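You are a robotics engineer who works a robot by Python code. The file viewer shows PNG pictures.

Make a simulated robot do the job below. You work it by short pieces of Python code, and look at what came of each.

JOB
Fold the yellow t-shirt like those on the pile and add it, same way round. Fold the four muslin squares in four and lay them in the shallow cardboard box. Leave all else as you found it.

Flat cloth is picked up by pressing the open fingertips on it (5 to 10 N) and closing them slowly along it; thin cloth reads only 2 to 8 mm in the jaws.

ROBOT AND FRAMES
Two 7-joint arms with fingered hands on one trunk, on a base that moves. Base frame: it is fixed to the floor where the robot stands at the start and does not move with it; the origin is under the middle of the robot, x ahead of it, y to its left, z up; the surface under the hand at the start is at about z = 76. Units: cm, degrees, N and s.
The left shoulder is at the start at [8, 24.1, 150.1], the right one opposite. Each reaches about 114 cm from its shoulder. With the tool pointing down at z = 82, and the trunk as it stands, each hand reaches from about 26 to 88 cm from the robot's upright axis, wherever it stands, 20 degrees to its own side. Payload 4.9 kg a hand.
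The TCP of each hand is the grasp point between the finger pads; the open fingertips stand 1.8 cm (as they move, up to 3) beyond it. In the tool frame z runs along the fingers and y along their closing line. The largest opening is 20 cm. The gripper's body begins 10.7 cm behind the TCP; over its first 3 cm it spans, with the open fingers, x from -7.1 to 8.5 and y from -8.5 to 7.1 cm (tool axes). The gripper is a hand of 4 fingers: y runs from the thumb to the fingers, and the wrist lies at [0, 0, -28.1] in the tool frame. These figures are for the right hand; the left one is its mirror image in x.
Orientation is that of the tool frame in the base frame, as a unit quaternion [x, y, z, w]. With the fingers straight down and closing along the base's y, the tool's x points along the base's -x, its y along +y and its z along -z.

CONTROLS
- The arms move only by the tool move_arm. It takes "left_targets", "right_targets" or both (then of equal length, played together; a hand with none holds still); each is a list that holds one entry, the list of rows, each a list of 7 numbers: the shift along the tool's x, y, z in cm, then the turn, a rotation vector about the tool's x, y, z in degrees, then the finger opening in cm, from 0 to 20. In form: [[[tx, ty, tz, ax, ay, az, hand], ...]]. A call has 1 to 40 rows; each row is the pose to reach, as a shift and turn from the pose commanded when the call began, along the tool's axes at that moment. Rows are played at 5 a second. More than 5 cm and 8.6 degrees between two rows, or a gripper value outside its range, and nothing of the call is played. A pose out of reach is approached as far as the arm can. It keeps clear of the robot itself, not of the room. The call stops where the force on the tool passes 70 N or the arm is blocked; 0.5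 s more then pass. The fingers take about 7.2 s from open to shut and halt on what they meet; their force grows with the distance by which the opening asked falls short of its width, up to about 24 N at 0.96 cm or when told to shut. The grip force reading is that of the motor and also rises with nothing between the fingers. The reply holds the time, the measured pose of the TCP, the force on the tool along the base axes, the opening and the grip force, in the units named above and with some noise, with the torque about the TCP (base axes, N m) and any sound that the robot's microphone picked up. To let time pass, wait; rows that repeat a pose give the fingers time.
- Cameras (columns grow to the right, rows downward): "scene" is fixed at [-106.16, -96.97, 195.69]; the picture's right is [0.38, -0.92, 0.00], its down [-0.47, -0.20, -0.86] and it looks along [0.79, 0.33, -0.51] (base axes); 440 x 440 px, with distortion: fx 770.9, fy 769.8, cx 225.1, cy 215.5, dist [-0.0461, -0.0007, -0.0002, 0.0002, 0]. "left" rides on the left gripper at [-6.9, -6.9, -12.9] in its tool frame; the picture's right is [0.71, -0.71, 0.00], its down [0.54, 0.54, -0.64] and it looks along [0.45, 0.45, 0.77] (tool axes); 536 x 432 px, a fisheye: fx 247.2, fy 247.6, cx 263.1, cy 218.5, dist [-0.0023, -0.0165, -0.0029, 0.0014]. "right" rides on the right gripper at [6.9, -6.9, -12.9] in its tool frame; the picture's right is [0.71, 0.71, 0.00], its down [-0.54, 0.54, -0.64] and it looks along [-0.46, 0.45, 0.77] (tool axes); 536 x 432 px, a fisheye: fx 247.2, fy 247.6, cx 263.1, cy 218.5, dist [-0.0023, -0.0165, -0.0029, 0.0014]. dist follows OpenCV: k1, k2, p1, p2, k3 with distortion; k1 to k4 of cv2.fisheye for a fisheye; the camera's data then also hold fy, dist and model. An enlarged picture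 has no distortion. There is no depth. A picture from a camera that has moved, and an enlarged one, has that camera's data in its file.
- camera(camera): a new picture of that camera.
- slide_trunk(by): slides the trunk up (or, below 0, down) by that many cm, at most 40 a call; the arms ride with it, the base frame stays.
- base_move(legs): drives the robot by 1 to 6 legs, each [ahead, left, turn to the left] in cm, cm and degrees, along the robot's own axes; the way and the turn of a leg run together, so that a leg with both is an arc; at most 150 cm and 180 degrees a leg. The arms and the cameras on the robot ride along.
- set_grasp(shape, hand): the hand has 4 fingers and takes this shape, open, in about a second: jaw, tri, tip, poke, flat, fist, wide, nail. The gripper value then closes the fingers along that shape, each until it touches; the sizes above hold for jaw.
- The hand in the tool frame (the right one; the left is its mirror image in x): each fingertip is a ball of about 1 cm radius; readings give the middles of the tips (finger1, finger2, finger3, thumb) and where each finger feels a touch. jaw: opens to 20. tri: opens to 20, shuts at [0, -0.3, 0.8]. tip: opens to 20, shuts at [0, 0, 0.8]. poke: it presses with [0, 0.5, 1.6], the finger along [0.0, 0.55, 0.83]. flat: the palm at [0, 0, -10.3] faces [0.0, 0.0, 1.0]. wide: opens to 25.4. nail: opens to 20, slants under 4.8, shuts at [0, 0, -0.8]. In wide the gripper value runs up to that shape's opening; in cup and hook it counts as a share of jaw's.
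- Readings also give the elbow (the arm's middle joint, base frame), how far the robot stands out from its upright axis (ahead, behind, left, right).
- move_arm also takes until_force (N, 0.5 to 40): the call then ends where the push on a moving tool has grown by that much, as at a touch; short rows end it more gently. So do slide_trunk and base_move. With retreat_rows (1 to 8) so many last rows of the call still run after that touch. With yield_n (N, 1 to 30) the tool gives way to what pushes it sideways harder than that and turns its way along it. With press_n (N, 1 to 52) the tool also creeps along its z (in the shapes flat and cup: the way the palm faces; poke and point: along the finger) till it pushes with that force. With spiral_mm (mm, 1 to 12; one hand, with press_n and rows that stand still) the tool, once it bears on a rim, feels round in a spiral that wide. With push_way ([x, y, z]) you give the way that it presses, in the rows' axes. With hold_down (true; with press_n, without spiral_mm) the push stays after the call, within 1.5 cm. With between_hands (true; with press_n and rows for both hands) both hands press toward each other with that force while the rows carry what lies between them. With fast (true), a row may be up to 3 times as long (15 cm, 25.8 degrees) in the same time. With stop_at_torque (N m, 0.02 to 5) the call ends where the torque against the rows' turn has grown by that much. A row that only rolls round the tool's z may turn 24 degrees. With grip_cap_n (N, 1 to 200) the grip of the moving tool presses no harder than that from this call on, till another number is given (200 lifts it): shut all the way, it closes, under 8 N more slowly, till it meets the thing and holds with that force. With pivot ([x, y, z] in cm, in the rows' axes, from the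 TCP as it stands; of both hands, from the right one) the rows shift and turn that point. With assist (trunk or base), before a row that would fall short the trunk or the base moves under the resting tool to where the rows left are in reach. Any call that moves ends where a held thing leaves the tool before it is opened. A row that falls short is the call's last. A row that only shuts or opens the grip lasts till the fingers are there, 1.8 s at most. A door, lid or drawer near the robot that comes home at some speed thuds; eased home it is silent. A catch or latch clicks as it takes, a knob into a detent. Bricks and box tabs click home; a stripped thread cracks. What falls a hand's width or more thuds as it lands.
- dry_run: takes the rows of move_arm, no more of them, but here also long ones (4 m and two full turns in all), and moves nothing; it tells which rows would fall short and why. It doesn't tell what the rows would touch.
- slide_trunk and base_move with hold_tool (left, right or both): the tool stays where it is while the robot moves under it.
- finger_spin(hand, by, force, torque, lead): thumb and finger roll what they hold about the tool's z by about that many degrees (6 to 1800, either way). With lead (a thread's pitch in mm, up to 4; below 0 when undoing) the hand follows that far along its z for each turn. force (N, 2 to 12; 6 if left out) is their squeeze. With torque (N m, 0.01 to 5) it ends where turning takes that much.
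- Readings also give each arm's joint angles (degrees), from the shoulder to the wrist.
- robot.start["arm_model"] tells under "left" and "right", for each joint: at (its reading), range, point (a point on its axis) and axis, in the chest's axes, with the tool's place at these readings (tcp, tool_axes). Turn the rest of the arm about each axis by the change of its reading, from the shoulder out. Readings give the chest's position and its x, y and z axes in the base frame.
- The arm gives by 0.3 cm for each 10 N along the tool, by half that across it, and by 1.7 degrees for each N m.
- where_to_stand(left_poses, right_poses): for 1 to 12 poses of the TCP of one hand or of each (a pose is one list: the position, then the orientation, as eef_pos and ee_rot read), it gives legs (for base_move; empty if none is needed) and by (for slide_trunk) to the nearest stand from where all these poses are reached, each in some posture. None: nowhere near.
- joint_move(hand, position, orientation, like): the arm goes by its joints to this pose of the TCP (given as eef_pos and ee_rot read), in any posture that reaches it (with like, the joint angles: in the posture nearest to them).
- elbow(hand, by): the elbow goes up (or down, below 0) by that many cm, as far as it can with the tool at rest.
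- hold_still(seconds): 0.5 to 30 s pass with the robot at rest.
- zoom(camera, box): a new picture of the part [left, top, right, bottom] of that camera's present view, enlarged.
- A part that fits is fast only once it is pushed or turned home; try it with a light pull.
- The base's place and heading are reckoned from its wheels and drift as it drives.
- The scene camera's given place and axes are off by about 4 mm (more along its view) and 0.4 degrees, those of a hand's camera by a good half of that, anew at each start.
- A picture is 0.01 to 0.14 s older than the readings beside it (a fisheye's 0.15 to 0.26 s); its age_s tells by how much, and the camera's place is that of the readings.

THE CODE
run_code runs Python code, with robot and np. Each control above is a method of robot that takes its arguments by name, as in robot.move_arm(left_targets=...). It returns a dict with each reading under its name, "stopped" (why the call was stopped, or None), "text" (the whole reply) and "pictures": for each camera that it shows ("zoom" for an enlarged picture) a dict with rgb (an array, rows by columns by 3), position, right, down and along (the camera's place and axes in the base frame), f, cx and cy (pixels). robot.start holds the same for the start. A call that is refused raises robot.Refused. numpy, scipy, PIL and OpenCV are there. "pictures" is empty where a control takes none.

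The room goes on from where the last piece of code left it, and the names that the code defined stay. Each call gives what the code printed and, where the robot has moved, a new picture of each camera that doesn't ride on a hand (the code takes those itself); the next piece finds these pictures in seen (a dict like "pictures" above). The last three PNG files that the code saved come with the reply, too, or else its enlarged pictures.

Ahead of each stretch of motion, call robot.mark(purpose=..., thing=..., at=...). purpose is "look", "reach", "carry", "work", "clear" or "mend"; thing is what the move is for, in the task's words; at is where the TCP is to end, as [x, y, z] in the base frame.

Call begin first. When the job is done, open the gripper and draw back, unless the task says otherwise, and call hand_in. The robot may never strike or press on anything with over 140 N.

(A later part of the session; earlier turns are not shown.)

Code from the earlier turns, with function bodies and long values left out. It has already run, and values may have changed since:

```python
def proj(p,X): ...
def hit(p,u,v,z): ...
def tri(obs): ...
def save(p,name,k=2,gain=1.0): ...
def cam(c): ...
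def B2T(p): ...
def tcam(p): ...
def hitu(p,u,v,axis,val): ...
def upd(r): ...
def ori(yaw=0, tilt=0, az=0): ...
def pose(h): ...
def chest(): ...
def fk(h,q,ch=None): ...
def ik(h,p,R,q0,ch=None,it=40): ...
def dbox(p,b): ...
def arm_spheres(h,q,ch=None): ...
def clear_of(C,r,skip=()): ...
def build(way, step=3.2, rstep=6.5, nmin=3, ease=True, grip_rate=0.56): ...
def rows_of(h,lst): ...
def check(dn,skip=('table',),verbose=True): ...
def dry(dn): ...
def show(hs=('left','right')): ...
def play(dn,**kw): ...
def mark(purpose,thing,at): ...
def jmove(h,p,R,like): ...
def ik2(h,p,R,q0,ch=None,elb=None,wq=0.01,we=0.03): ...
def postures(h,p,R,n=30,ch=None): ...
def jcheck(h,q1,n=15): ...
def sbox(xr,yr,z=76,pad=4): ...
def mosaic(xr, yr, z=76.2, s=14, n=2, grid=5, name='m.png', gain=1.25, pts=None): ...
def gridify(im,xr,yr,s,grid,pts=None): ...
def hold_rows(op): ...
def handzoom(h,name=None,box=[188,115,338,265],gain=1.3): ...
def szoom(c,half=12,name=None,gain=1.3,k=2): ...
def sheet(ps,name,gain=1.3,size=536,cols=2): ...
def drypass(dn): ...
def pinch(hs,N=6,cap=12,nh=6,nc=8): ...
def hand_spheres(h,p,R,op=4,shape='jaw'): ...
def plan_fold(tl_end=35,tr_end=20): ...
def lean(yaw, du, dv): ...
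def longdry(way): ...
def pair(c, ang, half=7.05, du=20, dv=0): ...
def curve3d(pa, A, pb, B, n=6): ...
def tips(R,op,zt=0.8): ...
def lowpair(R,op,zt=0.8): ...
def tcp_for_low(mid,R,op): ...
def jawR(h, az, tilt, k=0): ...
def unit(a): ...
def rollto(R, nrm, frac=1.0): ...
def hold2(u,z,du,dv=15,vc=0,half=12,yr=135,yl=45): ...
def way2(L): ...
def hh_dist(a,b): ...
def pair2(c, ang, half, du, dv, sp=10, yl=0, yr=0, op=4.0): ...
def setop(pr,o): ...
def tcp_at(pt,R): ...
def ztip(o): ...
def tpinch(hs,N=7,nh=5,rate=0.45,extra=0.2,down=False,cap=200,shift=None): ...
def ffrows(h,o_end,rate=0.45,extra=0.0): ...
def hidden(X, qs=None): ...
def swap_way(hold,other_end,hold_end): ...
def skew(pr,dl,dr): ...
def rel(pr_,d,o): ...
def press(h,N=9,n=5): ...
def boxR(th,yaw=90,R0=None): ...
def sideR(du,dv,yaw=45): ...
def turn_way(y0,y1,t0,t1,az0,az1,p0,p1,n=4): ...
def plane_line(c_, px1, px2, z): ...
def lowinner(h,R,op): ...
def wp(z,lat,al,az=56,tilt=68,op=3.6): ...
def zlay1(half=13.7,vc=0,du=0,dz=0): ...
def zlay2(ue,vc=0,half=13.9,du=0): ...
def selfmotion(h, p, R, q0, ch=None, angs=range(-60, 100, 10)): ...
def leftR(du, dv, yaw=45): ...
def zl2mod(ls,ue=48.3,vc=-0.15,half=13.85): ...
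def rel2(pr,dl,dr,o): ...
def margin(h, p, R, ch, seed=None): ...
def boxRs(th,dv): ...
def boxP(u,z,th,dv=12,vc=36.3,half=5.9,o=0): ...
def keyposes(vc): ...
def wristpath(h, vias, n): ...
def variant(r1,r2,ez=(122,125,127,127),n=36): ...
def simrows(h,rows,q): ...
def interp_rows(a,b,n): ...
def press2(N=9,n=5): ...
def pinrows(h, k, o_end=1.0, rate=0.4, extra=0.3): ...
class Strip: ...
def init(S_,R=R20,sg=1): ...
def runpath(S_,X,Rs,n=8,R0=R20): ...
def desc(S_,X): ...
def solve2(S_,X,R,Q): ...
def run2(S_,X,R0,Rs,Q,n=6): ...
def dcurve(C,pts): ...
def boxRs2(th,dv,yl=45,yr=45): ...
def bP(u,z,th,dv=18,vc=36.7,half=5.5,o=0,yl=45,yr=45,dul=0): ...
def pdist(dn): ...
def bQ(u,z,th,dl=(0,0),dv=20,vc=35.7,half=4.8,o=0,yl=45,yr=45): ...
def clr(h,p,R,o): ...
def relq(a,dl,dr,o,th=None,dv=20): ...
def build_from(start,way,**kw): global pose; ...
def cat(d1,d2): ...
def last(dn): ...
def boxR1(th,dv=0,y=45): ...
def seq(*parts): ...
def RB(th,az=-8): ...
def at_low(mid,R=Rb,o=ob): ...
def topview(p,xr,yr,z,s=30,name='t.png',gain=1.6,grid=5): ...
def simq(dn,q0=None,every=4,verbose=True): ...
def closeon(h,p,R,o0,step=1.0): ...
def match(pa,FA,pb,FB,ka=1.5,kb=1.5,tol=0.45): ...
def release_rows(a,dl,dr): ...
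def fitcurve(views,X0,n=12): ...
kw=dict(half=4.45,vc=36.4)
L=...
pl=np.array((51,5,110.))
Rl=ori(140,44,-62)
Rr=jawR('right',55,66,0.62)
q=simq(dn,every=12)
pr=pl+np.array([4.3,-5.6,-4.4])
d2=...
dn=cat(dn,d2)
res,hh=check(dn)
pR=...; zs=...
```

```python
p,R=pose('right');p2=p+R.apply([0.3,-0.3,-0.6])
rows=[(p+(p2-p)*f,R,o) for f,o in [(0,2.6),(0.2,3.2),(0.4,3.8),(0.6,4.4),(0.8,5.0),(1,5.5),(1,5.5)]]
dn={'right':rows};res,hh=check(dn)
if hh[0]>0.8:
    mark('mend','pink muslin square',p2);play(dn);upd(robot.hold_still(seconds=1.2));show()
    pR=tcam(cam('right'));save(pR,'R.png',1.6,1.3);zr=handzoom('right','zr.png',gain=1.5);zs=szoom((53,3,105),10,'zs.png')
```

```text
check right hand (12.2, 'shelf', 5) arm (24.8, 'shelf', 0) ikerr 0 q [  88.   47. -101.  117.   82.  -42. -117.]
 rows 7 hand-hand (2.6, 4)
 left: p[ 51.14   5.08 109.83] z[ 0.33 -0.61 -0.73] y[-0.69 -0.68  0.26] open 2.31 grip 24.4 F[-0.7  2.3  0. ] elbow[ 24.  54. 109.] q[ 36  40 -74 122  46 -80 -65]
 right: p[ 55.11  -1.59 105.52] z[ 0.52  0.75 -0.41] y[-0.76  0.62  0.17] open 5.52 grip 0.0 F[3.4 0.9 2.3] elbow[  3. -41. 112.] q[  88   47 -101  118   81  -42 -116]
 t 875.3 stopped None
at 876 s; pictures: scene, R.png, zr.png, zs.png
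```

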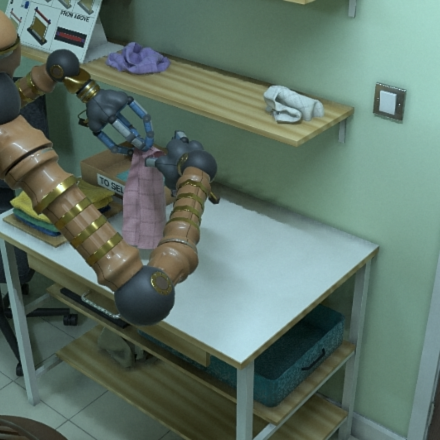

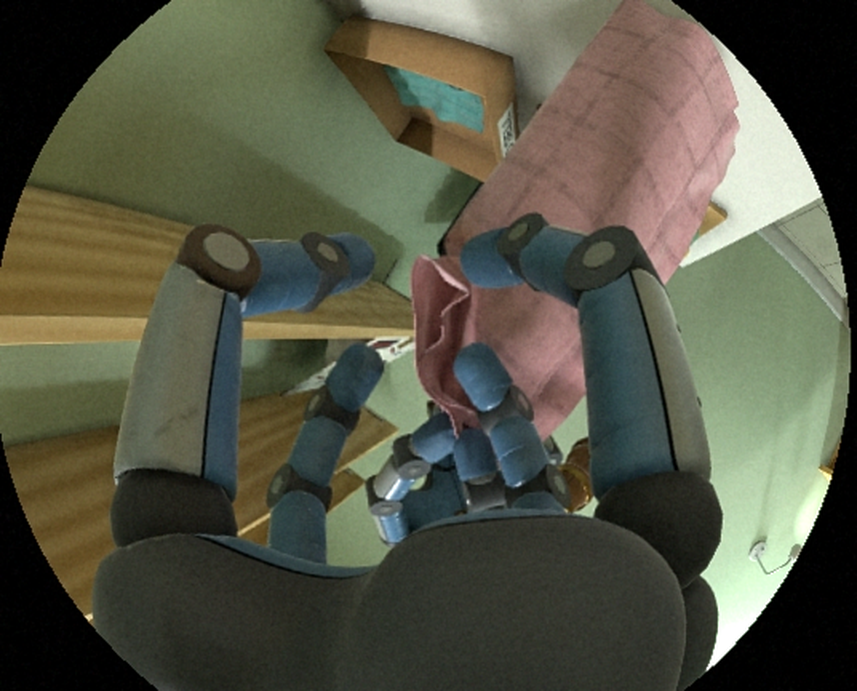

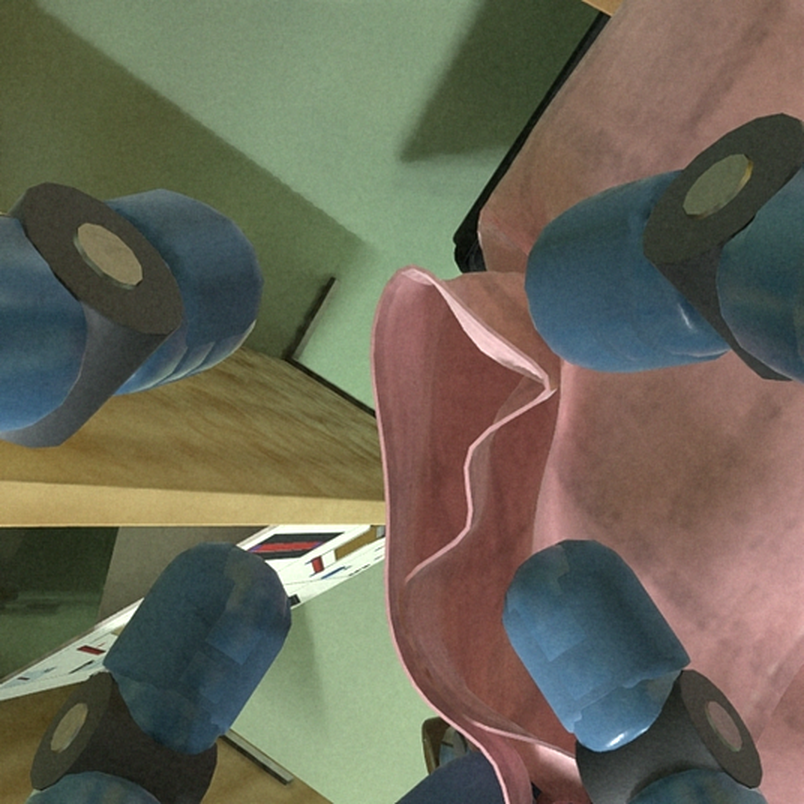

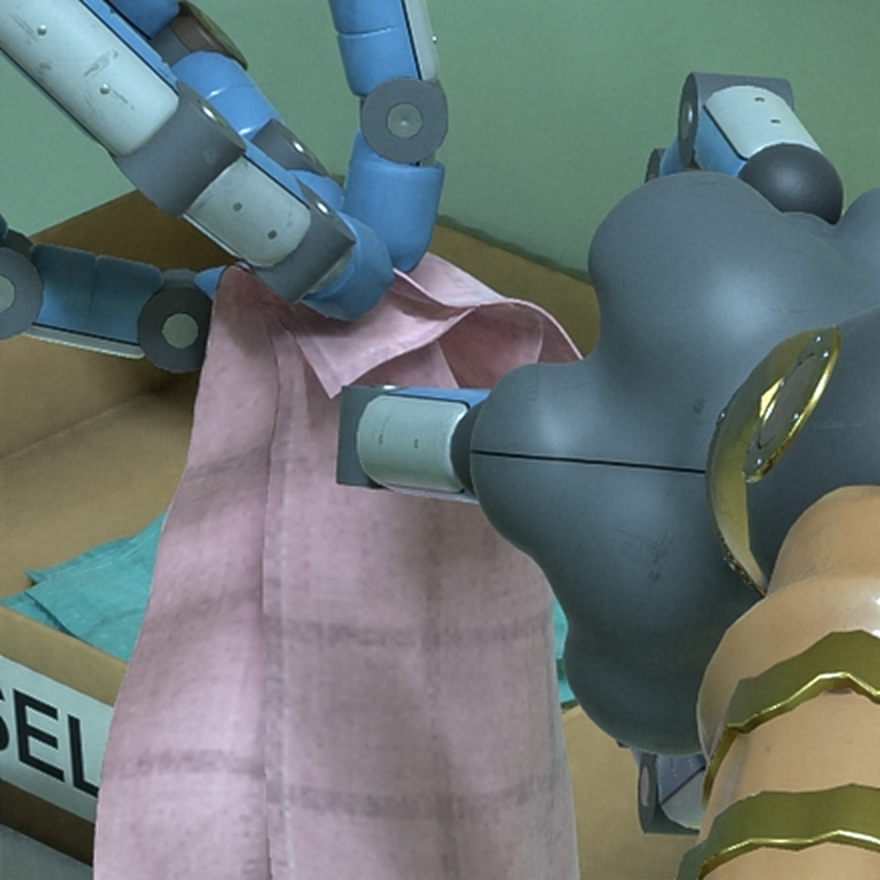

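```python
zs=szoom((51,6,93),16,'zs.png',1.5);pL=tcam(cam('left'));save(pL,'L.png',1.6,1.5)
zr2=handzoom('right','zr.png',box=[320,0,490,170],gain=1.6)
```

```text
at 876 s; pictures: zs.png, L.png, zr.png
```

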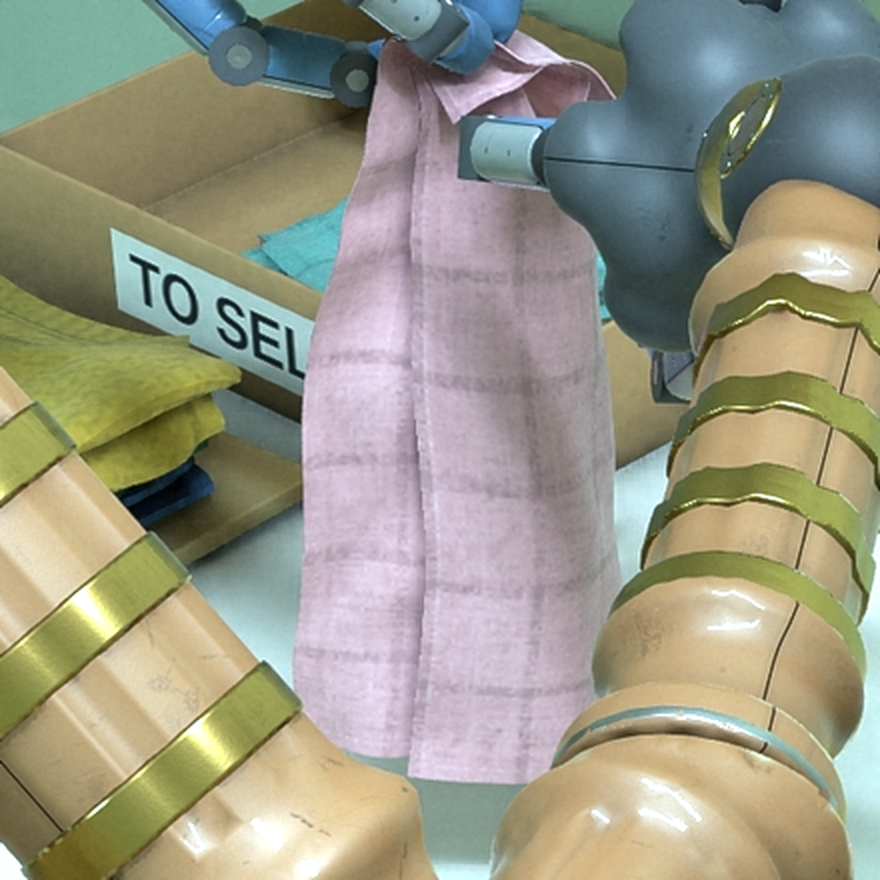

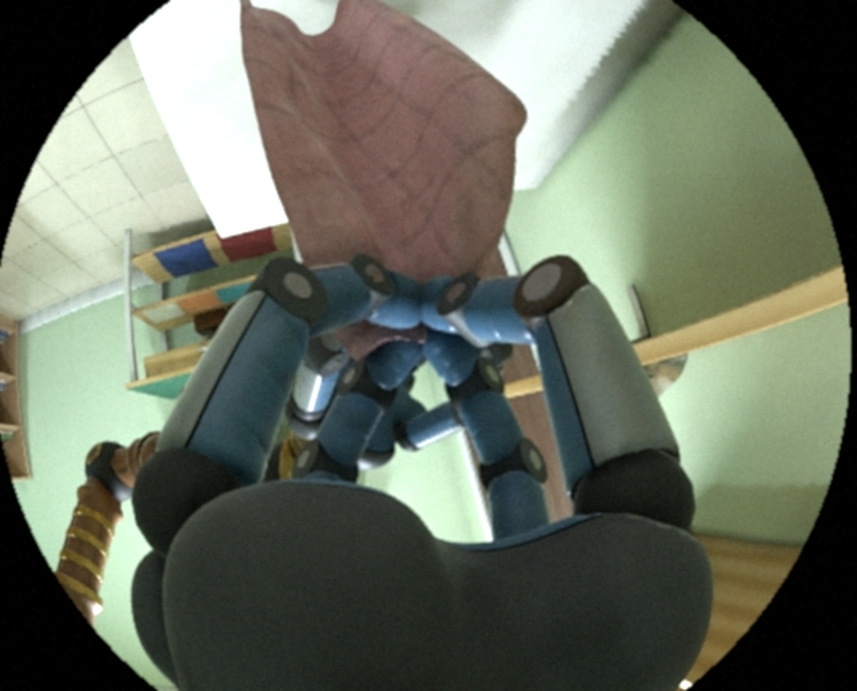

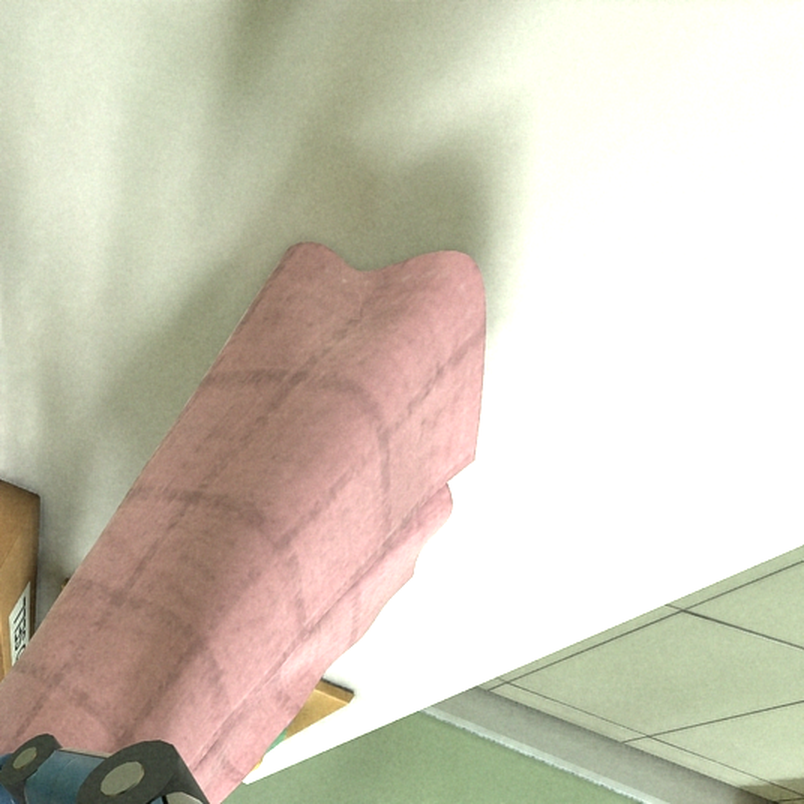

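```python
p,R=pose('right');ex=np.array([0.707,0.707,0]);ed=np.array([0.707,-0.707,0]);ez=np.array([0,0,1.])
p2=p+R.apply(0.7*ex+1.3*ed-0.3*ez);zr_prev=zr
dn=build({'right':[(p2,R,5.5)]},step=0.6);res,hh=check(dn)
mark('mend','pink muslin square',p2);play(dn);upd(robot.hold_still(seconds=0.6))
zr=handzoom('right','zr.png',gain=1.5)
```

```text
check right hand (12.3, 'shelf', 0) arm (24.9, 'shelf', 0) ikerr 0 q [  89.   47. -102.  116.   84.  -42. -120.]
 rows 5 hand-hand (2.8, 0)
at 878 s; pictures: scene, zr.png
```

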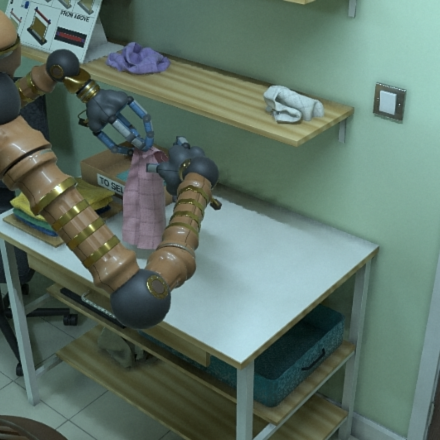

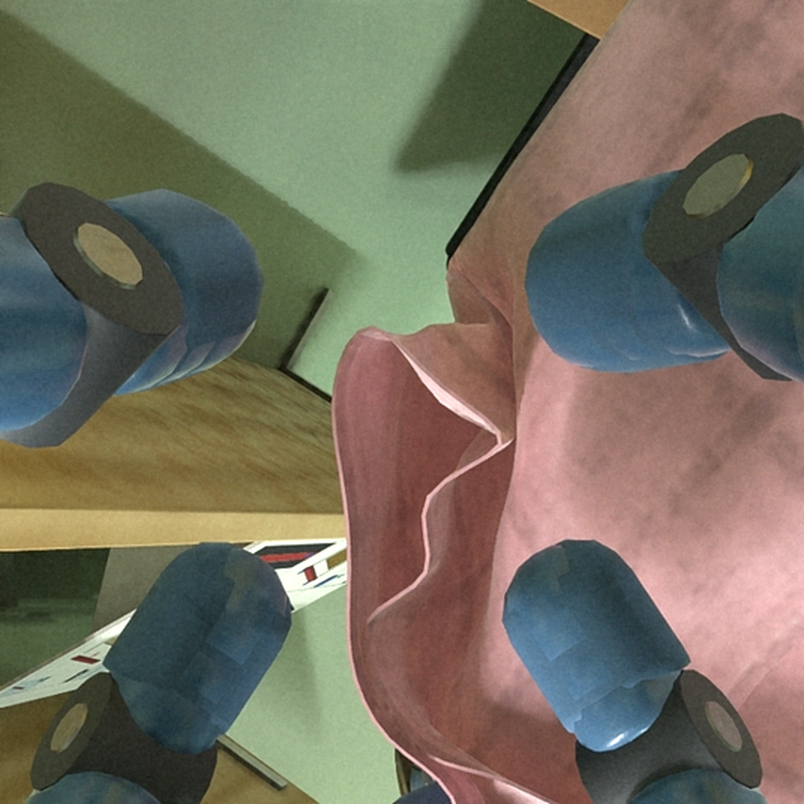

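```python
p,R=pose('right');k=1.5;pts={}
for nm,a_,b_ in [('tip',(410,268),(368,328)),('kink',(552,391),(506,443)),('k2',(470,449),(429,497)),('k3',(466,534),(424,578)),('join',(407,581),(368,624)),('neck',(470,721),(432,757)),('ridge',(479,222),(448,268))]:
    X,e=tri([(zr_prev,a_[0]/k,a_[1]/k),(zr,b_[0]/k,b_[1]/k)]);L_=R.inv().apply(X-p);pts[nm]=X
    print(nm,X,e[0],'lat',round(L_@ex,1),'up',round(-L_@ed,1),'z',round(L_[2],1))
print(pose('left')[0])
```

```text
tip [ 57.7    1.3  102.67] 0.01 lat -0.5 up 0.1 z 5.0
kink [ 55.02   2.97 103.16] 0.01 lat 1.9 up 2.2 z 4.7
k2 [ 55.75   3.12 104.73] 0.01 lat 0.6 up 3.3 z 4.5
k3 [ 54.97   2.82 105.97] 0.01 lat 0.5 up 4.3 z 3.4
join [ 55.29   2.27 107.11] 0.02 lat -0.5 up 4.7 z 2.7
neck [ 53.29   3.9  108.93] 0.04 lat 0.6 up 7.6 z 2.1
ridge [ 59.84   9.59 100.73] 0.02 lat 1.1 up 3.0 z 13.1
[ 51.1404857   5.0775213 109.83     ]
at 878 s; pictures: none, as the robot has not moved
```

```python
import inspect
show()
pr_=cam('right'); save(pr_,'r.png',2,1.3)
pl_=cam('left'); save(pl_,'l.png',2,1.3)
szoom((56,4,98),22,'s.png')
```

```text
left: p[ 51.14   5.08 109.83] z[ 0.33 -0.61 -0.73] y[-0.69 -0.68  0.26] open 2.31 grip 24.0 F[-0.7  2.3  0.1] elbow[ 24.  54. 109.] q[ 36  40 -74 122  46 -80 -65]
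 right: p[ 54.72  -2.38 104.36] z[ 0.52  0.75 -0.41] y[-0.76  0.62  0.17] open 5.52 grip 0.2 F[ 1.8 -0.3  1.6] elbow[  2. -41. 112.] q[  89   47 -102  117   83  -42 -119]
 t 877.6 stopped None
at 878 s; pictures: r.png, l.png, s.png
```

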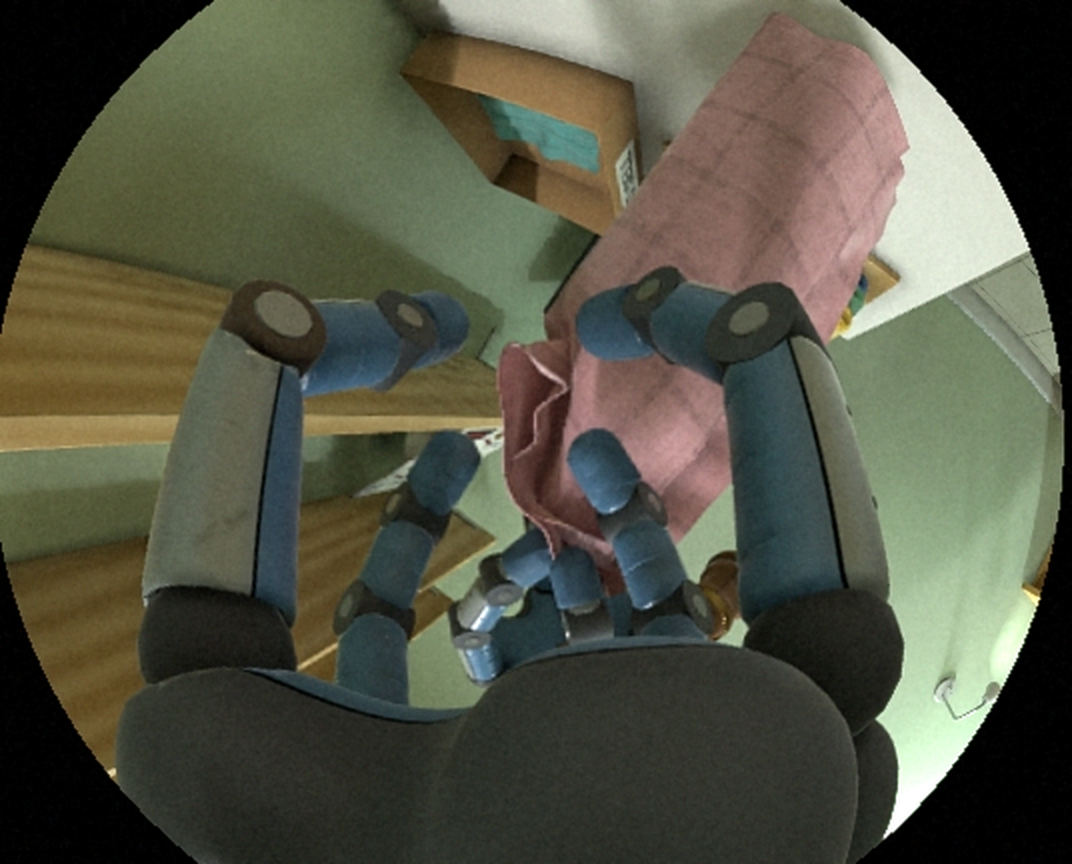

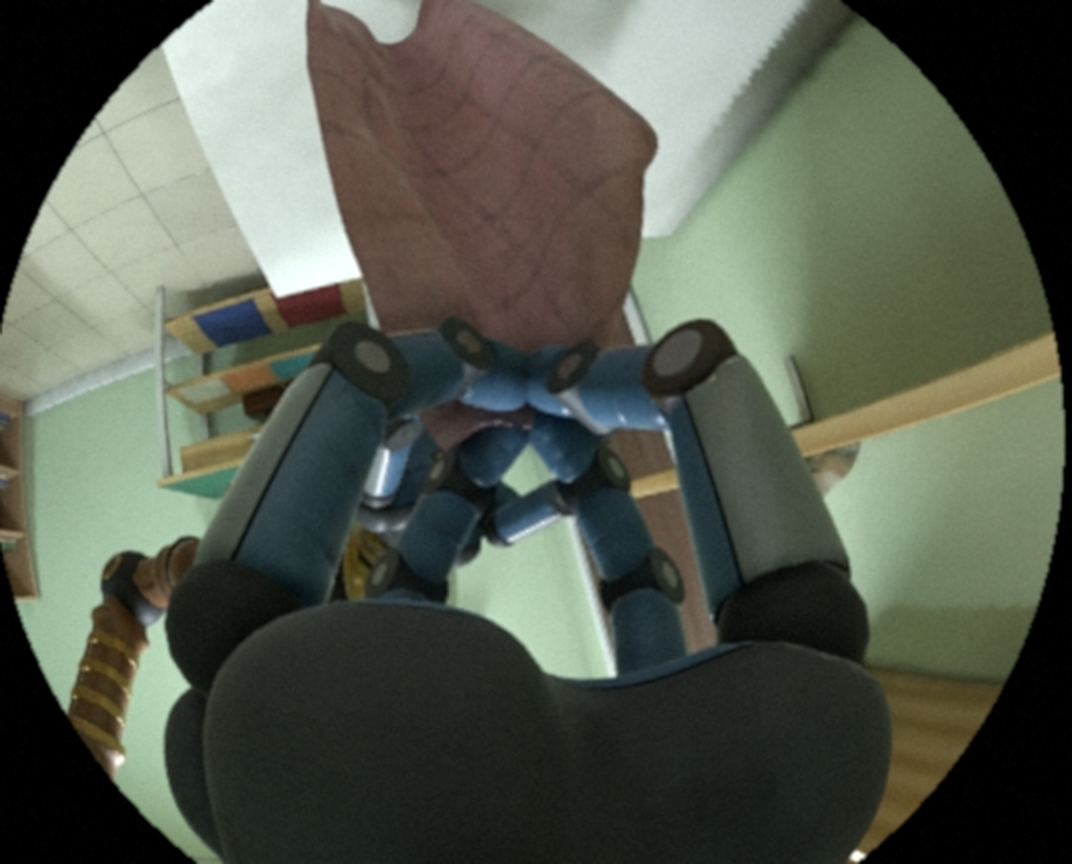

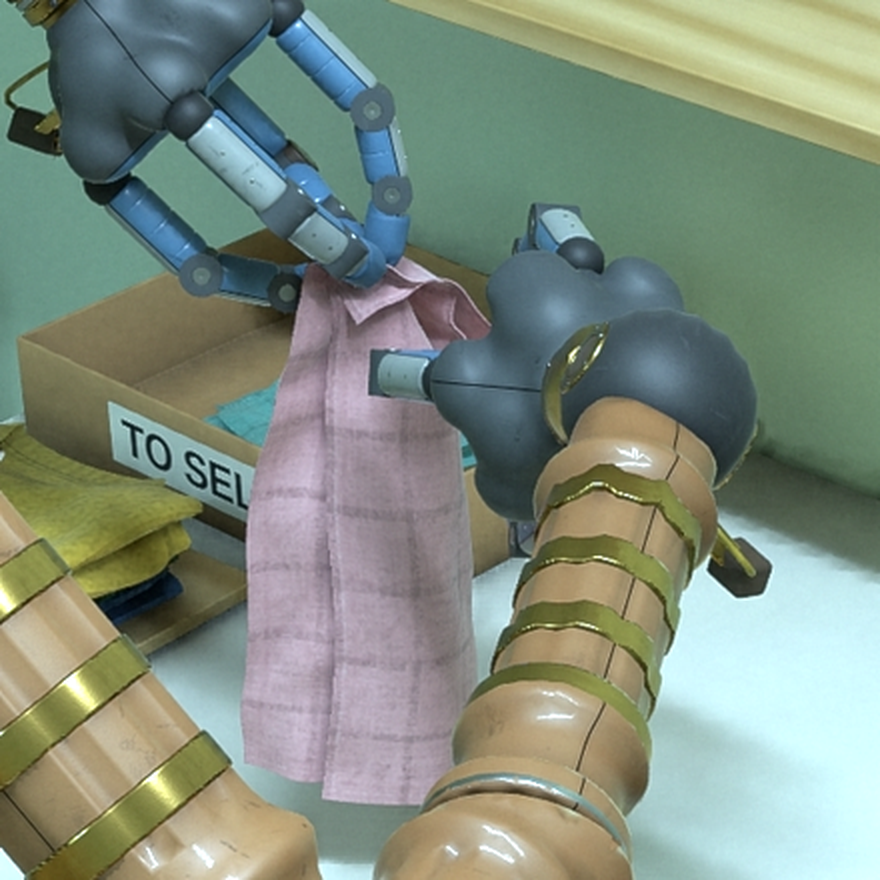

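```python
handzoom('right','hz.png',box=[208,130,338,290+0],gain=1.4) if False else handzoom('right','hz.png',box=[198,140,348,290],gain=1.4)
p,R=pose('right')
ex=R.apply([.707,.707,0]);ed=R.apply([.707,-.707,0]);ez=R.apply([0,0,1])
print(ex.round(2),ed.round(2),ez.round(2))
for k,v in pts.items():
    d=np.array(v)-p;print(k,np.round(v,1),np.round([d@ex,-d@ed,d@ez],1))
print(hh_dist((*pose('left'),0),(*pose('right'),5.5)))
```

```text
[-0.81  0.29 -0.51] [ 0.27 -0.6  -0.76] [ 0.52  0.75 -0.41]
tip [ 57.7   1.3 102.7] [-0.5  0.1  5. ]
kink [ 55.    3.  103.2] [1.9 2.2 4.7]
k2 [ 55.8   3.1 104.7] [0.6 3.3 4.5]
k3 [ 55.    2.8 106. ] [0.5 4.3 3.4]
join [ 55.3   2.3 107.1] [-0.5  4.7  2.7]
neck [ 53.3   3.9 108.9] [0.6 7.6 2.1]
ridge [ 59.8   9.6 100.7] [ 1.1  3.  13.1]
4.0
at 878 s; pictures: hz.png
```

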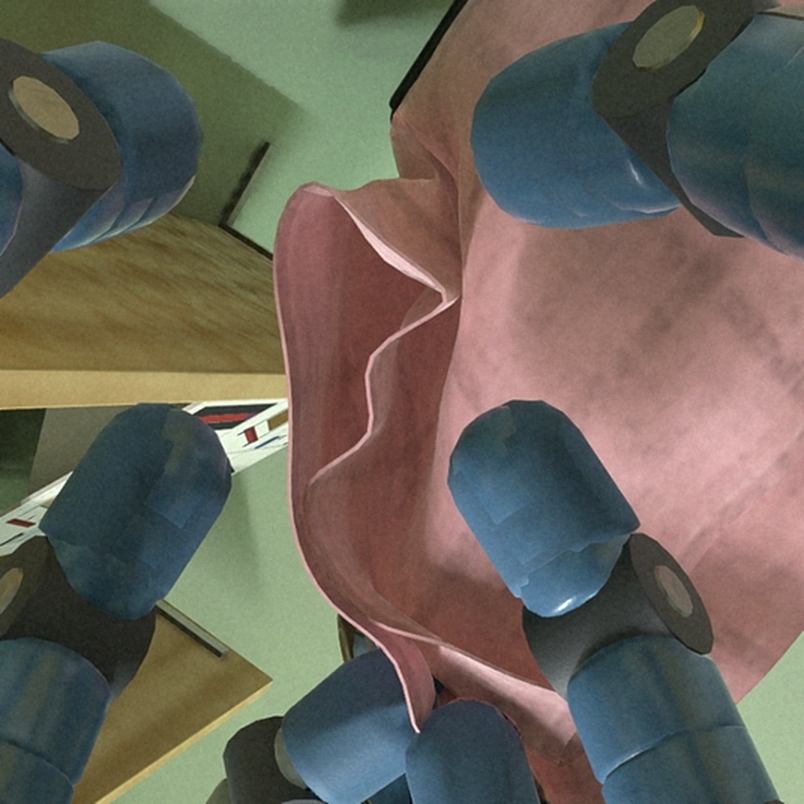

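```python
p,R=pose('right')
def loc(lat,up,z): return p+lat*ex-up*ed+z*ez
for tgt in [(0.1,2.3,6.2),(0.1,2.0,6.2),(0.0,2.0,5.8)]:
    dn=build({'right':[(loc(0.0,tgt[1]*0.75,2.2),R,5.5),(loc(*tgt),R,5.5)]},step=1.0,rstep=4)
    print(tgt,loc(*tgt).round(2));check(dn)
```

```text
(0.1, 2.3, 6.2) [ 57.26   3.67 103.53]
 check right hand (10.7, 'shelf', 8) arm (22.7, 'shelf', 8) ikerr 0 q [  81.   44. -100.  114.   75.  -40. -112.]
 rows 9 hand-hand (0.4, 7)
(0.1, 2.0, 6.2) [ 57.34   3.49 103.3 ]
 check right hand (10.7, 'shelf', 8) arm (22.6, 'shelf', 8) ikerr 0 q [  81.   44. -101.  114.   75.  -40. -113.]
 rows 9 hand-hand (0.7, 7)
(0.0, 2.0, 5.8) [ 57.21   3.16 103.51]
 check right hand (10.7, 'shelf', 8) arm (22.8, 'shelf', 8) ikerr 0 q [  81.   44. -101.  114.   76.  -40. -113.]
 rows 9 hand-hand (0.7, 8)
at 878 s; pictures: none, as the robot has not moved
```

```python
C,r=hand_spheres('left',*pose('left'),0)
D_,s=hand_spheres('right',loc(0.1,2.2,6.2),R,5.5)
M=np.linalg.norm(C[:,None]-D_[None],axis=2)-r[:,None]-s[None];i,j=np.unravel_index(M.argmin(),M.shape);print(C[i].round(1),r[i],D_[j].round(1),s[j],M.min())
for Rn,nm in [(R,'same'),(jawR('right',55,70,0.62),'t70'),(jawR('right',62,70,0.62),'az62 t70'),(jawR('right',60,72,0.7),'az60 t72 k.7'),(jawR('right',60,70,0.55),'k.55')]:
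  for oe in (5.5,4.6):
    dn=build({'right':[(loc(0.0,1.3,2.4),Rn,5.5),(loc(0.1,2.2,6.2),Rn,oe)]},step=1.0,rstep=4)
    print(nm,oe,check(dn,verbose=False)[1], np.round(Rn.apply([.707,.707,0]),2))
```

```text
[ 50.6   5.3 109. ] 1.0 [ 50.    4.5 106.3] 1.25 0.5525047078669583
same 5.5 (0.6, 8) [-0.81  0.29 -0.51]
same 4.6 (0.6, 8) [-0.81  0.29 -0.51]
t70 5.5 (0.9, 8) [-0.79  0.32 -0.53]
t70 4.6 (0.9, 8) [-0.79  0.32 -0.53]
az62 t70 5.5 (1.3, 8) [-0.82  0.22 -0.53]
az62 t70 4.6 (1.3, 8) [-0.82  0.22 -0.53]
az60 t72 k.7 5.5 (0.5, 8) [-0.84  0.32 -0.43]
az60 t72 k.7 4.6 (0.6, 8) [-0.84  0.32 -0.43]
k.55 5.5 (1.8, 8) [-0.77  0.19 -0.61]
k.55 4.6 (1.8, 8) [-0.77  0.19 -0.61]
at 878 s; pictures: none, as the robot has not moved
```

```python
Rn=jawR('right',60,69,0.58);tg=loc(0.1,2.2,6.2)
dn=build({'right':[(loc(0.0,1.3,2.4),Rn,5.5),(tg,Rn,5.2)]},step=1.1,rstep=4)
res,hh=check(dn)
if hh[0]>=1 and drypass(dn):
    mark('reach','pink muslin square, folded corner',tg)
    r=play(dn);show()
    handzoom('right','hz.png',gain=1.4);save(cam('right'),'r.png',2,1.3);szoom((55,4,104),12,'s.png')
```

```text
check right hand (11.1, 'shelf', 8) arm (21.1, 'shelf', 8) ikerr 0 q [  80.   44.  -99.  110.   88.  -41. -130.]
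 rows 9 hand-hand (1.5, 8)
 left: p[ 51.14   5.09 109.84] z[ 0.33 -0.61 -0.73] y[-0.69 -0.68  0.26] open 2.31 grip 24.0 F[-0.6  2.4  0. ] elbow[ 24.  54. 109.] q[ 36  40 -74 122  46 -80 -64]
 right: p[ 57.25   3.56 103.38] z[ 0.46  0.81 -0.36] y[-0.84  0.53  0.12] open 5.34 grip 0.0 F[ 2.1 -1.6  2.5] elbow[  7. -38. 110.] q[  80   44  -99  111   87  -42 -129]
 t 879.6 stopped None
at 881 s; pictures: scene, hz.png, r.png, s.png
```

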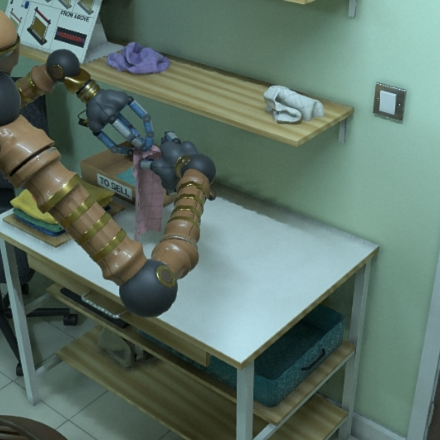

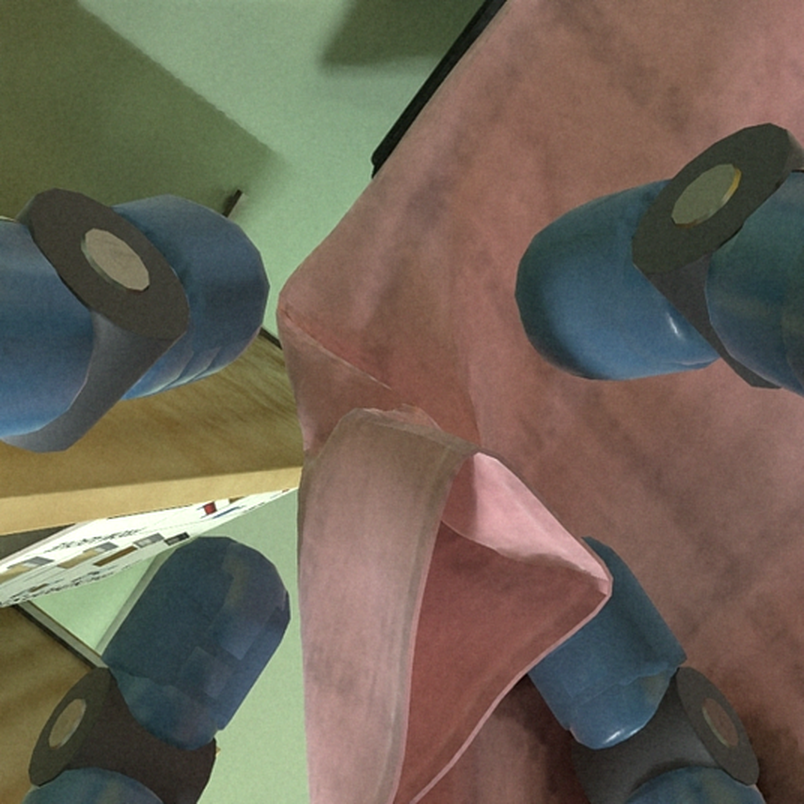

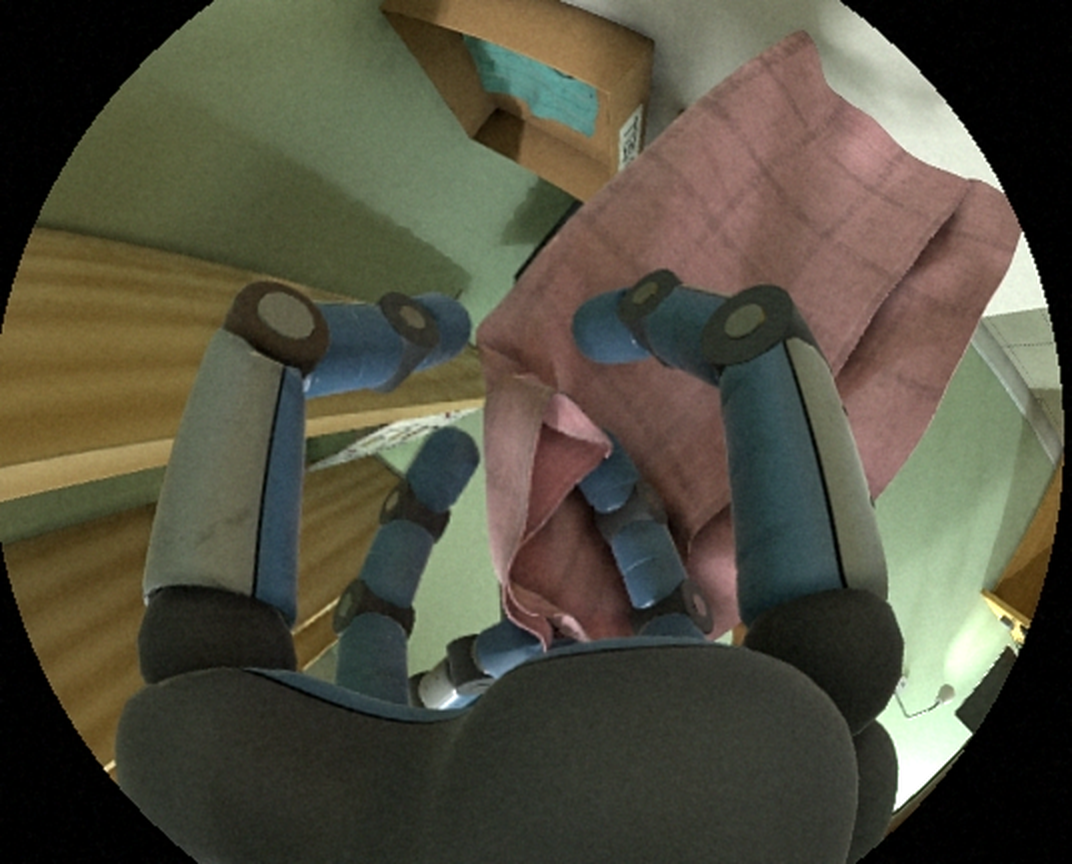

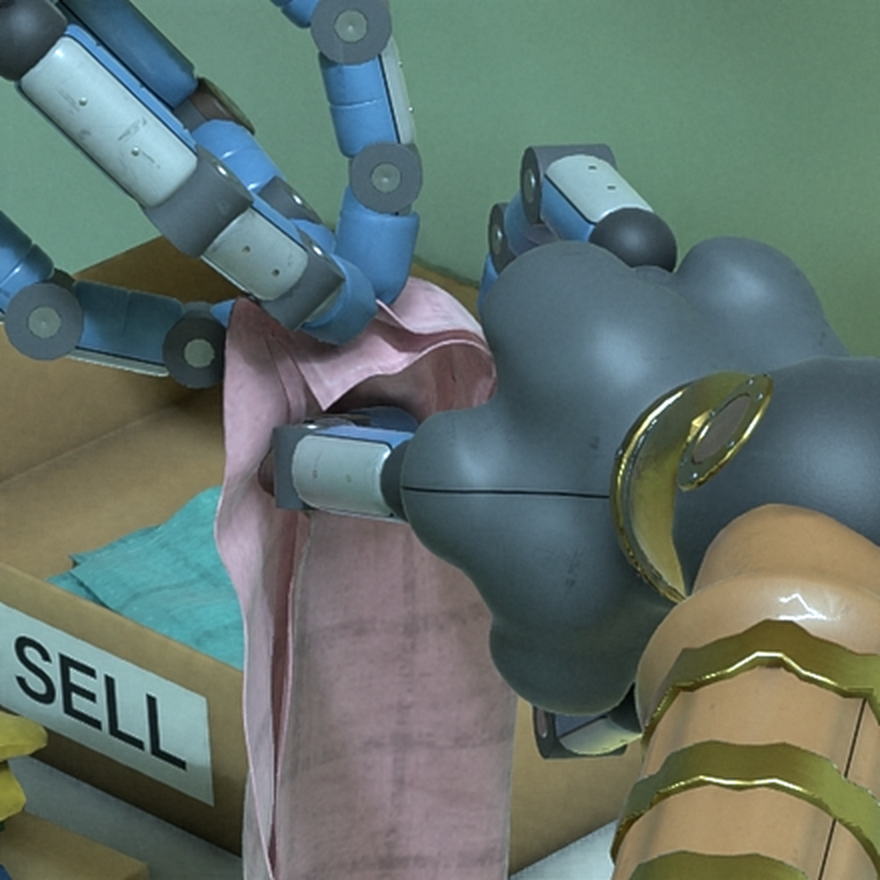

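```python
pc=cam('right');pt=tcam(pc) if False else None
```

```text
at 881 s; pictures: none, as the robot has not moved
```

```python
hz=handzoom('right','hz.png',gain=1.4)
p2,R2=pose('right');ex2=R2.apply([.707,.707,0]);ed2=R2.apply([.707,-.707,0]);ez2=R2.apply([0,0,1])
for k,v in pts.items():
    d=np.array(v)-p2;print(k,(proj(hz,[v])[0]*1.5).round(0),np.round([d@ex2,-d@ed2,d@ez2],1))
for z in (0.8,0,-1,-2):
    print(z,[(proj(hz,[p2+z*ez2-u_*ed2])[0]*1.5).round(0).tolist() for u_ in (0,-1,-2,-3)])
print((proj(hz,p2+tips(R2,5.3))*1.5).round(0))
```

```text
tip [363. 440.] [-0.4 -1.9 -1.4]
kink [537. 593.] [ 1.8  0.4 -1.4]
k2 [424. 653.] [ 0.3  1.3 -1.5]
k3 [413. 766.] [ 0.2  2.4 -2.6]
join [334. 829.] [-0.8  2.8 -3.3]
neck [402. 975.] [ 0.1  5.8 -3.6]
ridge [436. 284.] [0.7 0.4 7. ]
0.8 [[399.0, 467.0], [399.0, 407.0], [399.0, 342.0], [399.0, 271.0]]
0 [[399.0, 502.0], [398.0, 441.0], [398.0, 374.0], [398.0, 301.0]]
-1 [[398.0, 549.0], [398.0, 486.0], [398.0, 418.0], [398.0, 344.0]]
-2 [[398.0, 601.0], [398.0, 537.0], [398.0, 467.0], [398.0, 391.0]]
[[602. 301.]
 [566. 604.]
 [232. 604.]
 [195. 301.]]
at 881 s; pictures: hz.png
```

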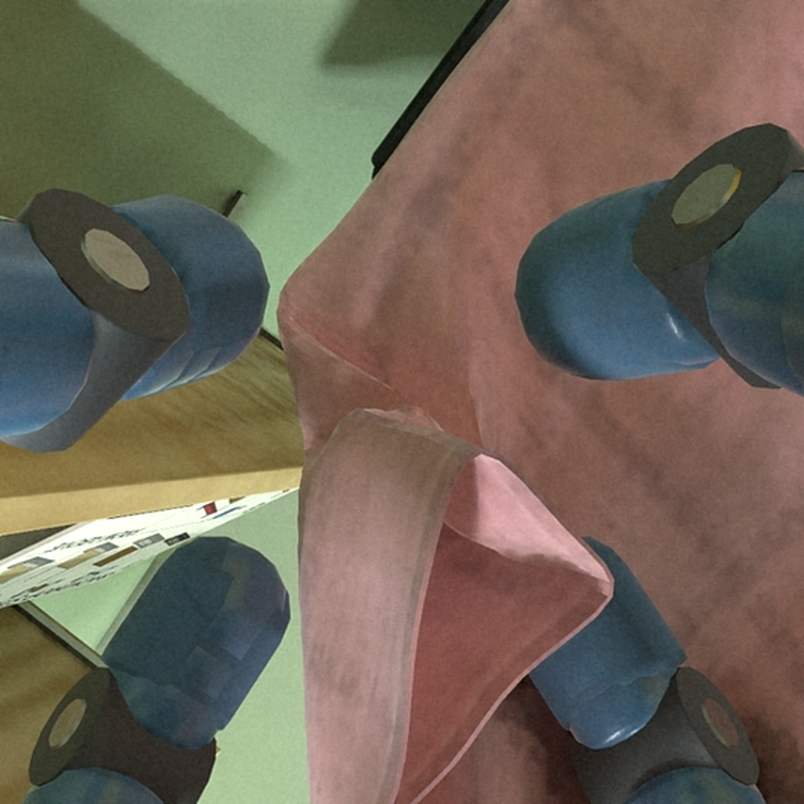

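```python
tg2=p2+0.2*ex2-0.35*ed2+0.1*ez2
dn=closeon('right',tg2,R2,5.2)
res,hh=check(dn)
if hh[0]>=0.9:
    mark('reach','pink muslin square, folded corner',tg2)
    r=play(dn);upd(robot.hold_still(seconds=0.5));show()
    handzoom('right','hz.png',gain=1.4);save(cam('right'),'r.png',2,1.3);szoom((55,4,98),20,'s.png')
```

```text
check right hand (11.2, 'shelf', 0) arm (21.2, 'shelf', 0) ikerr 0 q [  80.   44.  -99.  111.   87.  -42. -129.]
 rows 11 hand-hand (1.4, 2)
 left: p[ 51.15   5.07 109.81] z[ 0.33 -0.61 -0.73] y[-0.69 -0.68  0.26] open 2.31 grip 23.5 F[-0.   2.2 -0.5] elbow[ 24.  54. 109.] q[ 36  40 -74 122  46 -80 -64]
 right: p[ 57.07   3.88 103.51] z[ 0.46  0.81 -0.36] y[-0.84  0.53  0.12] open 2.46 grip 23.8 F[ 1.8 -0.9  2.4] elbow[  7. -38. 110.] q[  80   44 -100  112   86  -41 -128]
 t 886.2 stopped None
at 886 s; pictures: scene, hz.png, r.png, s.png
```

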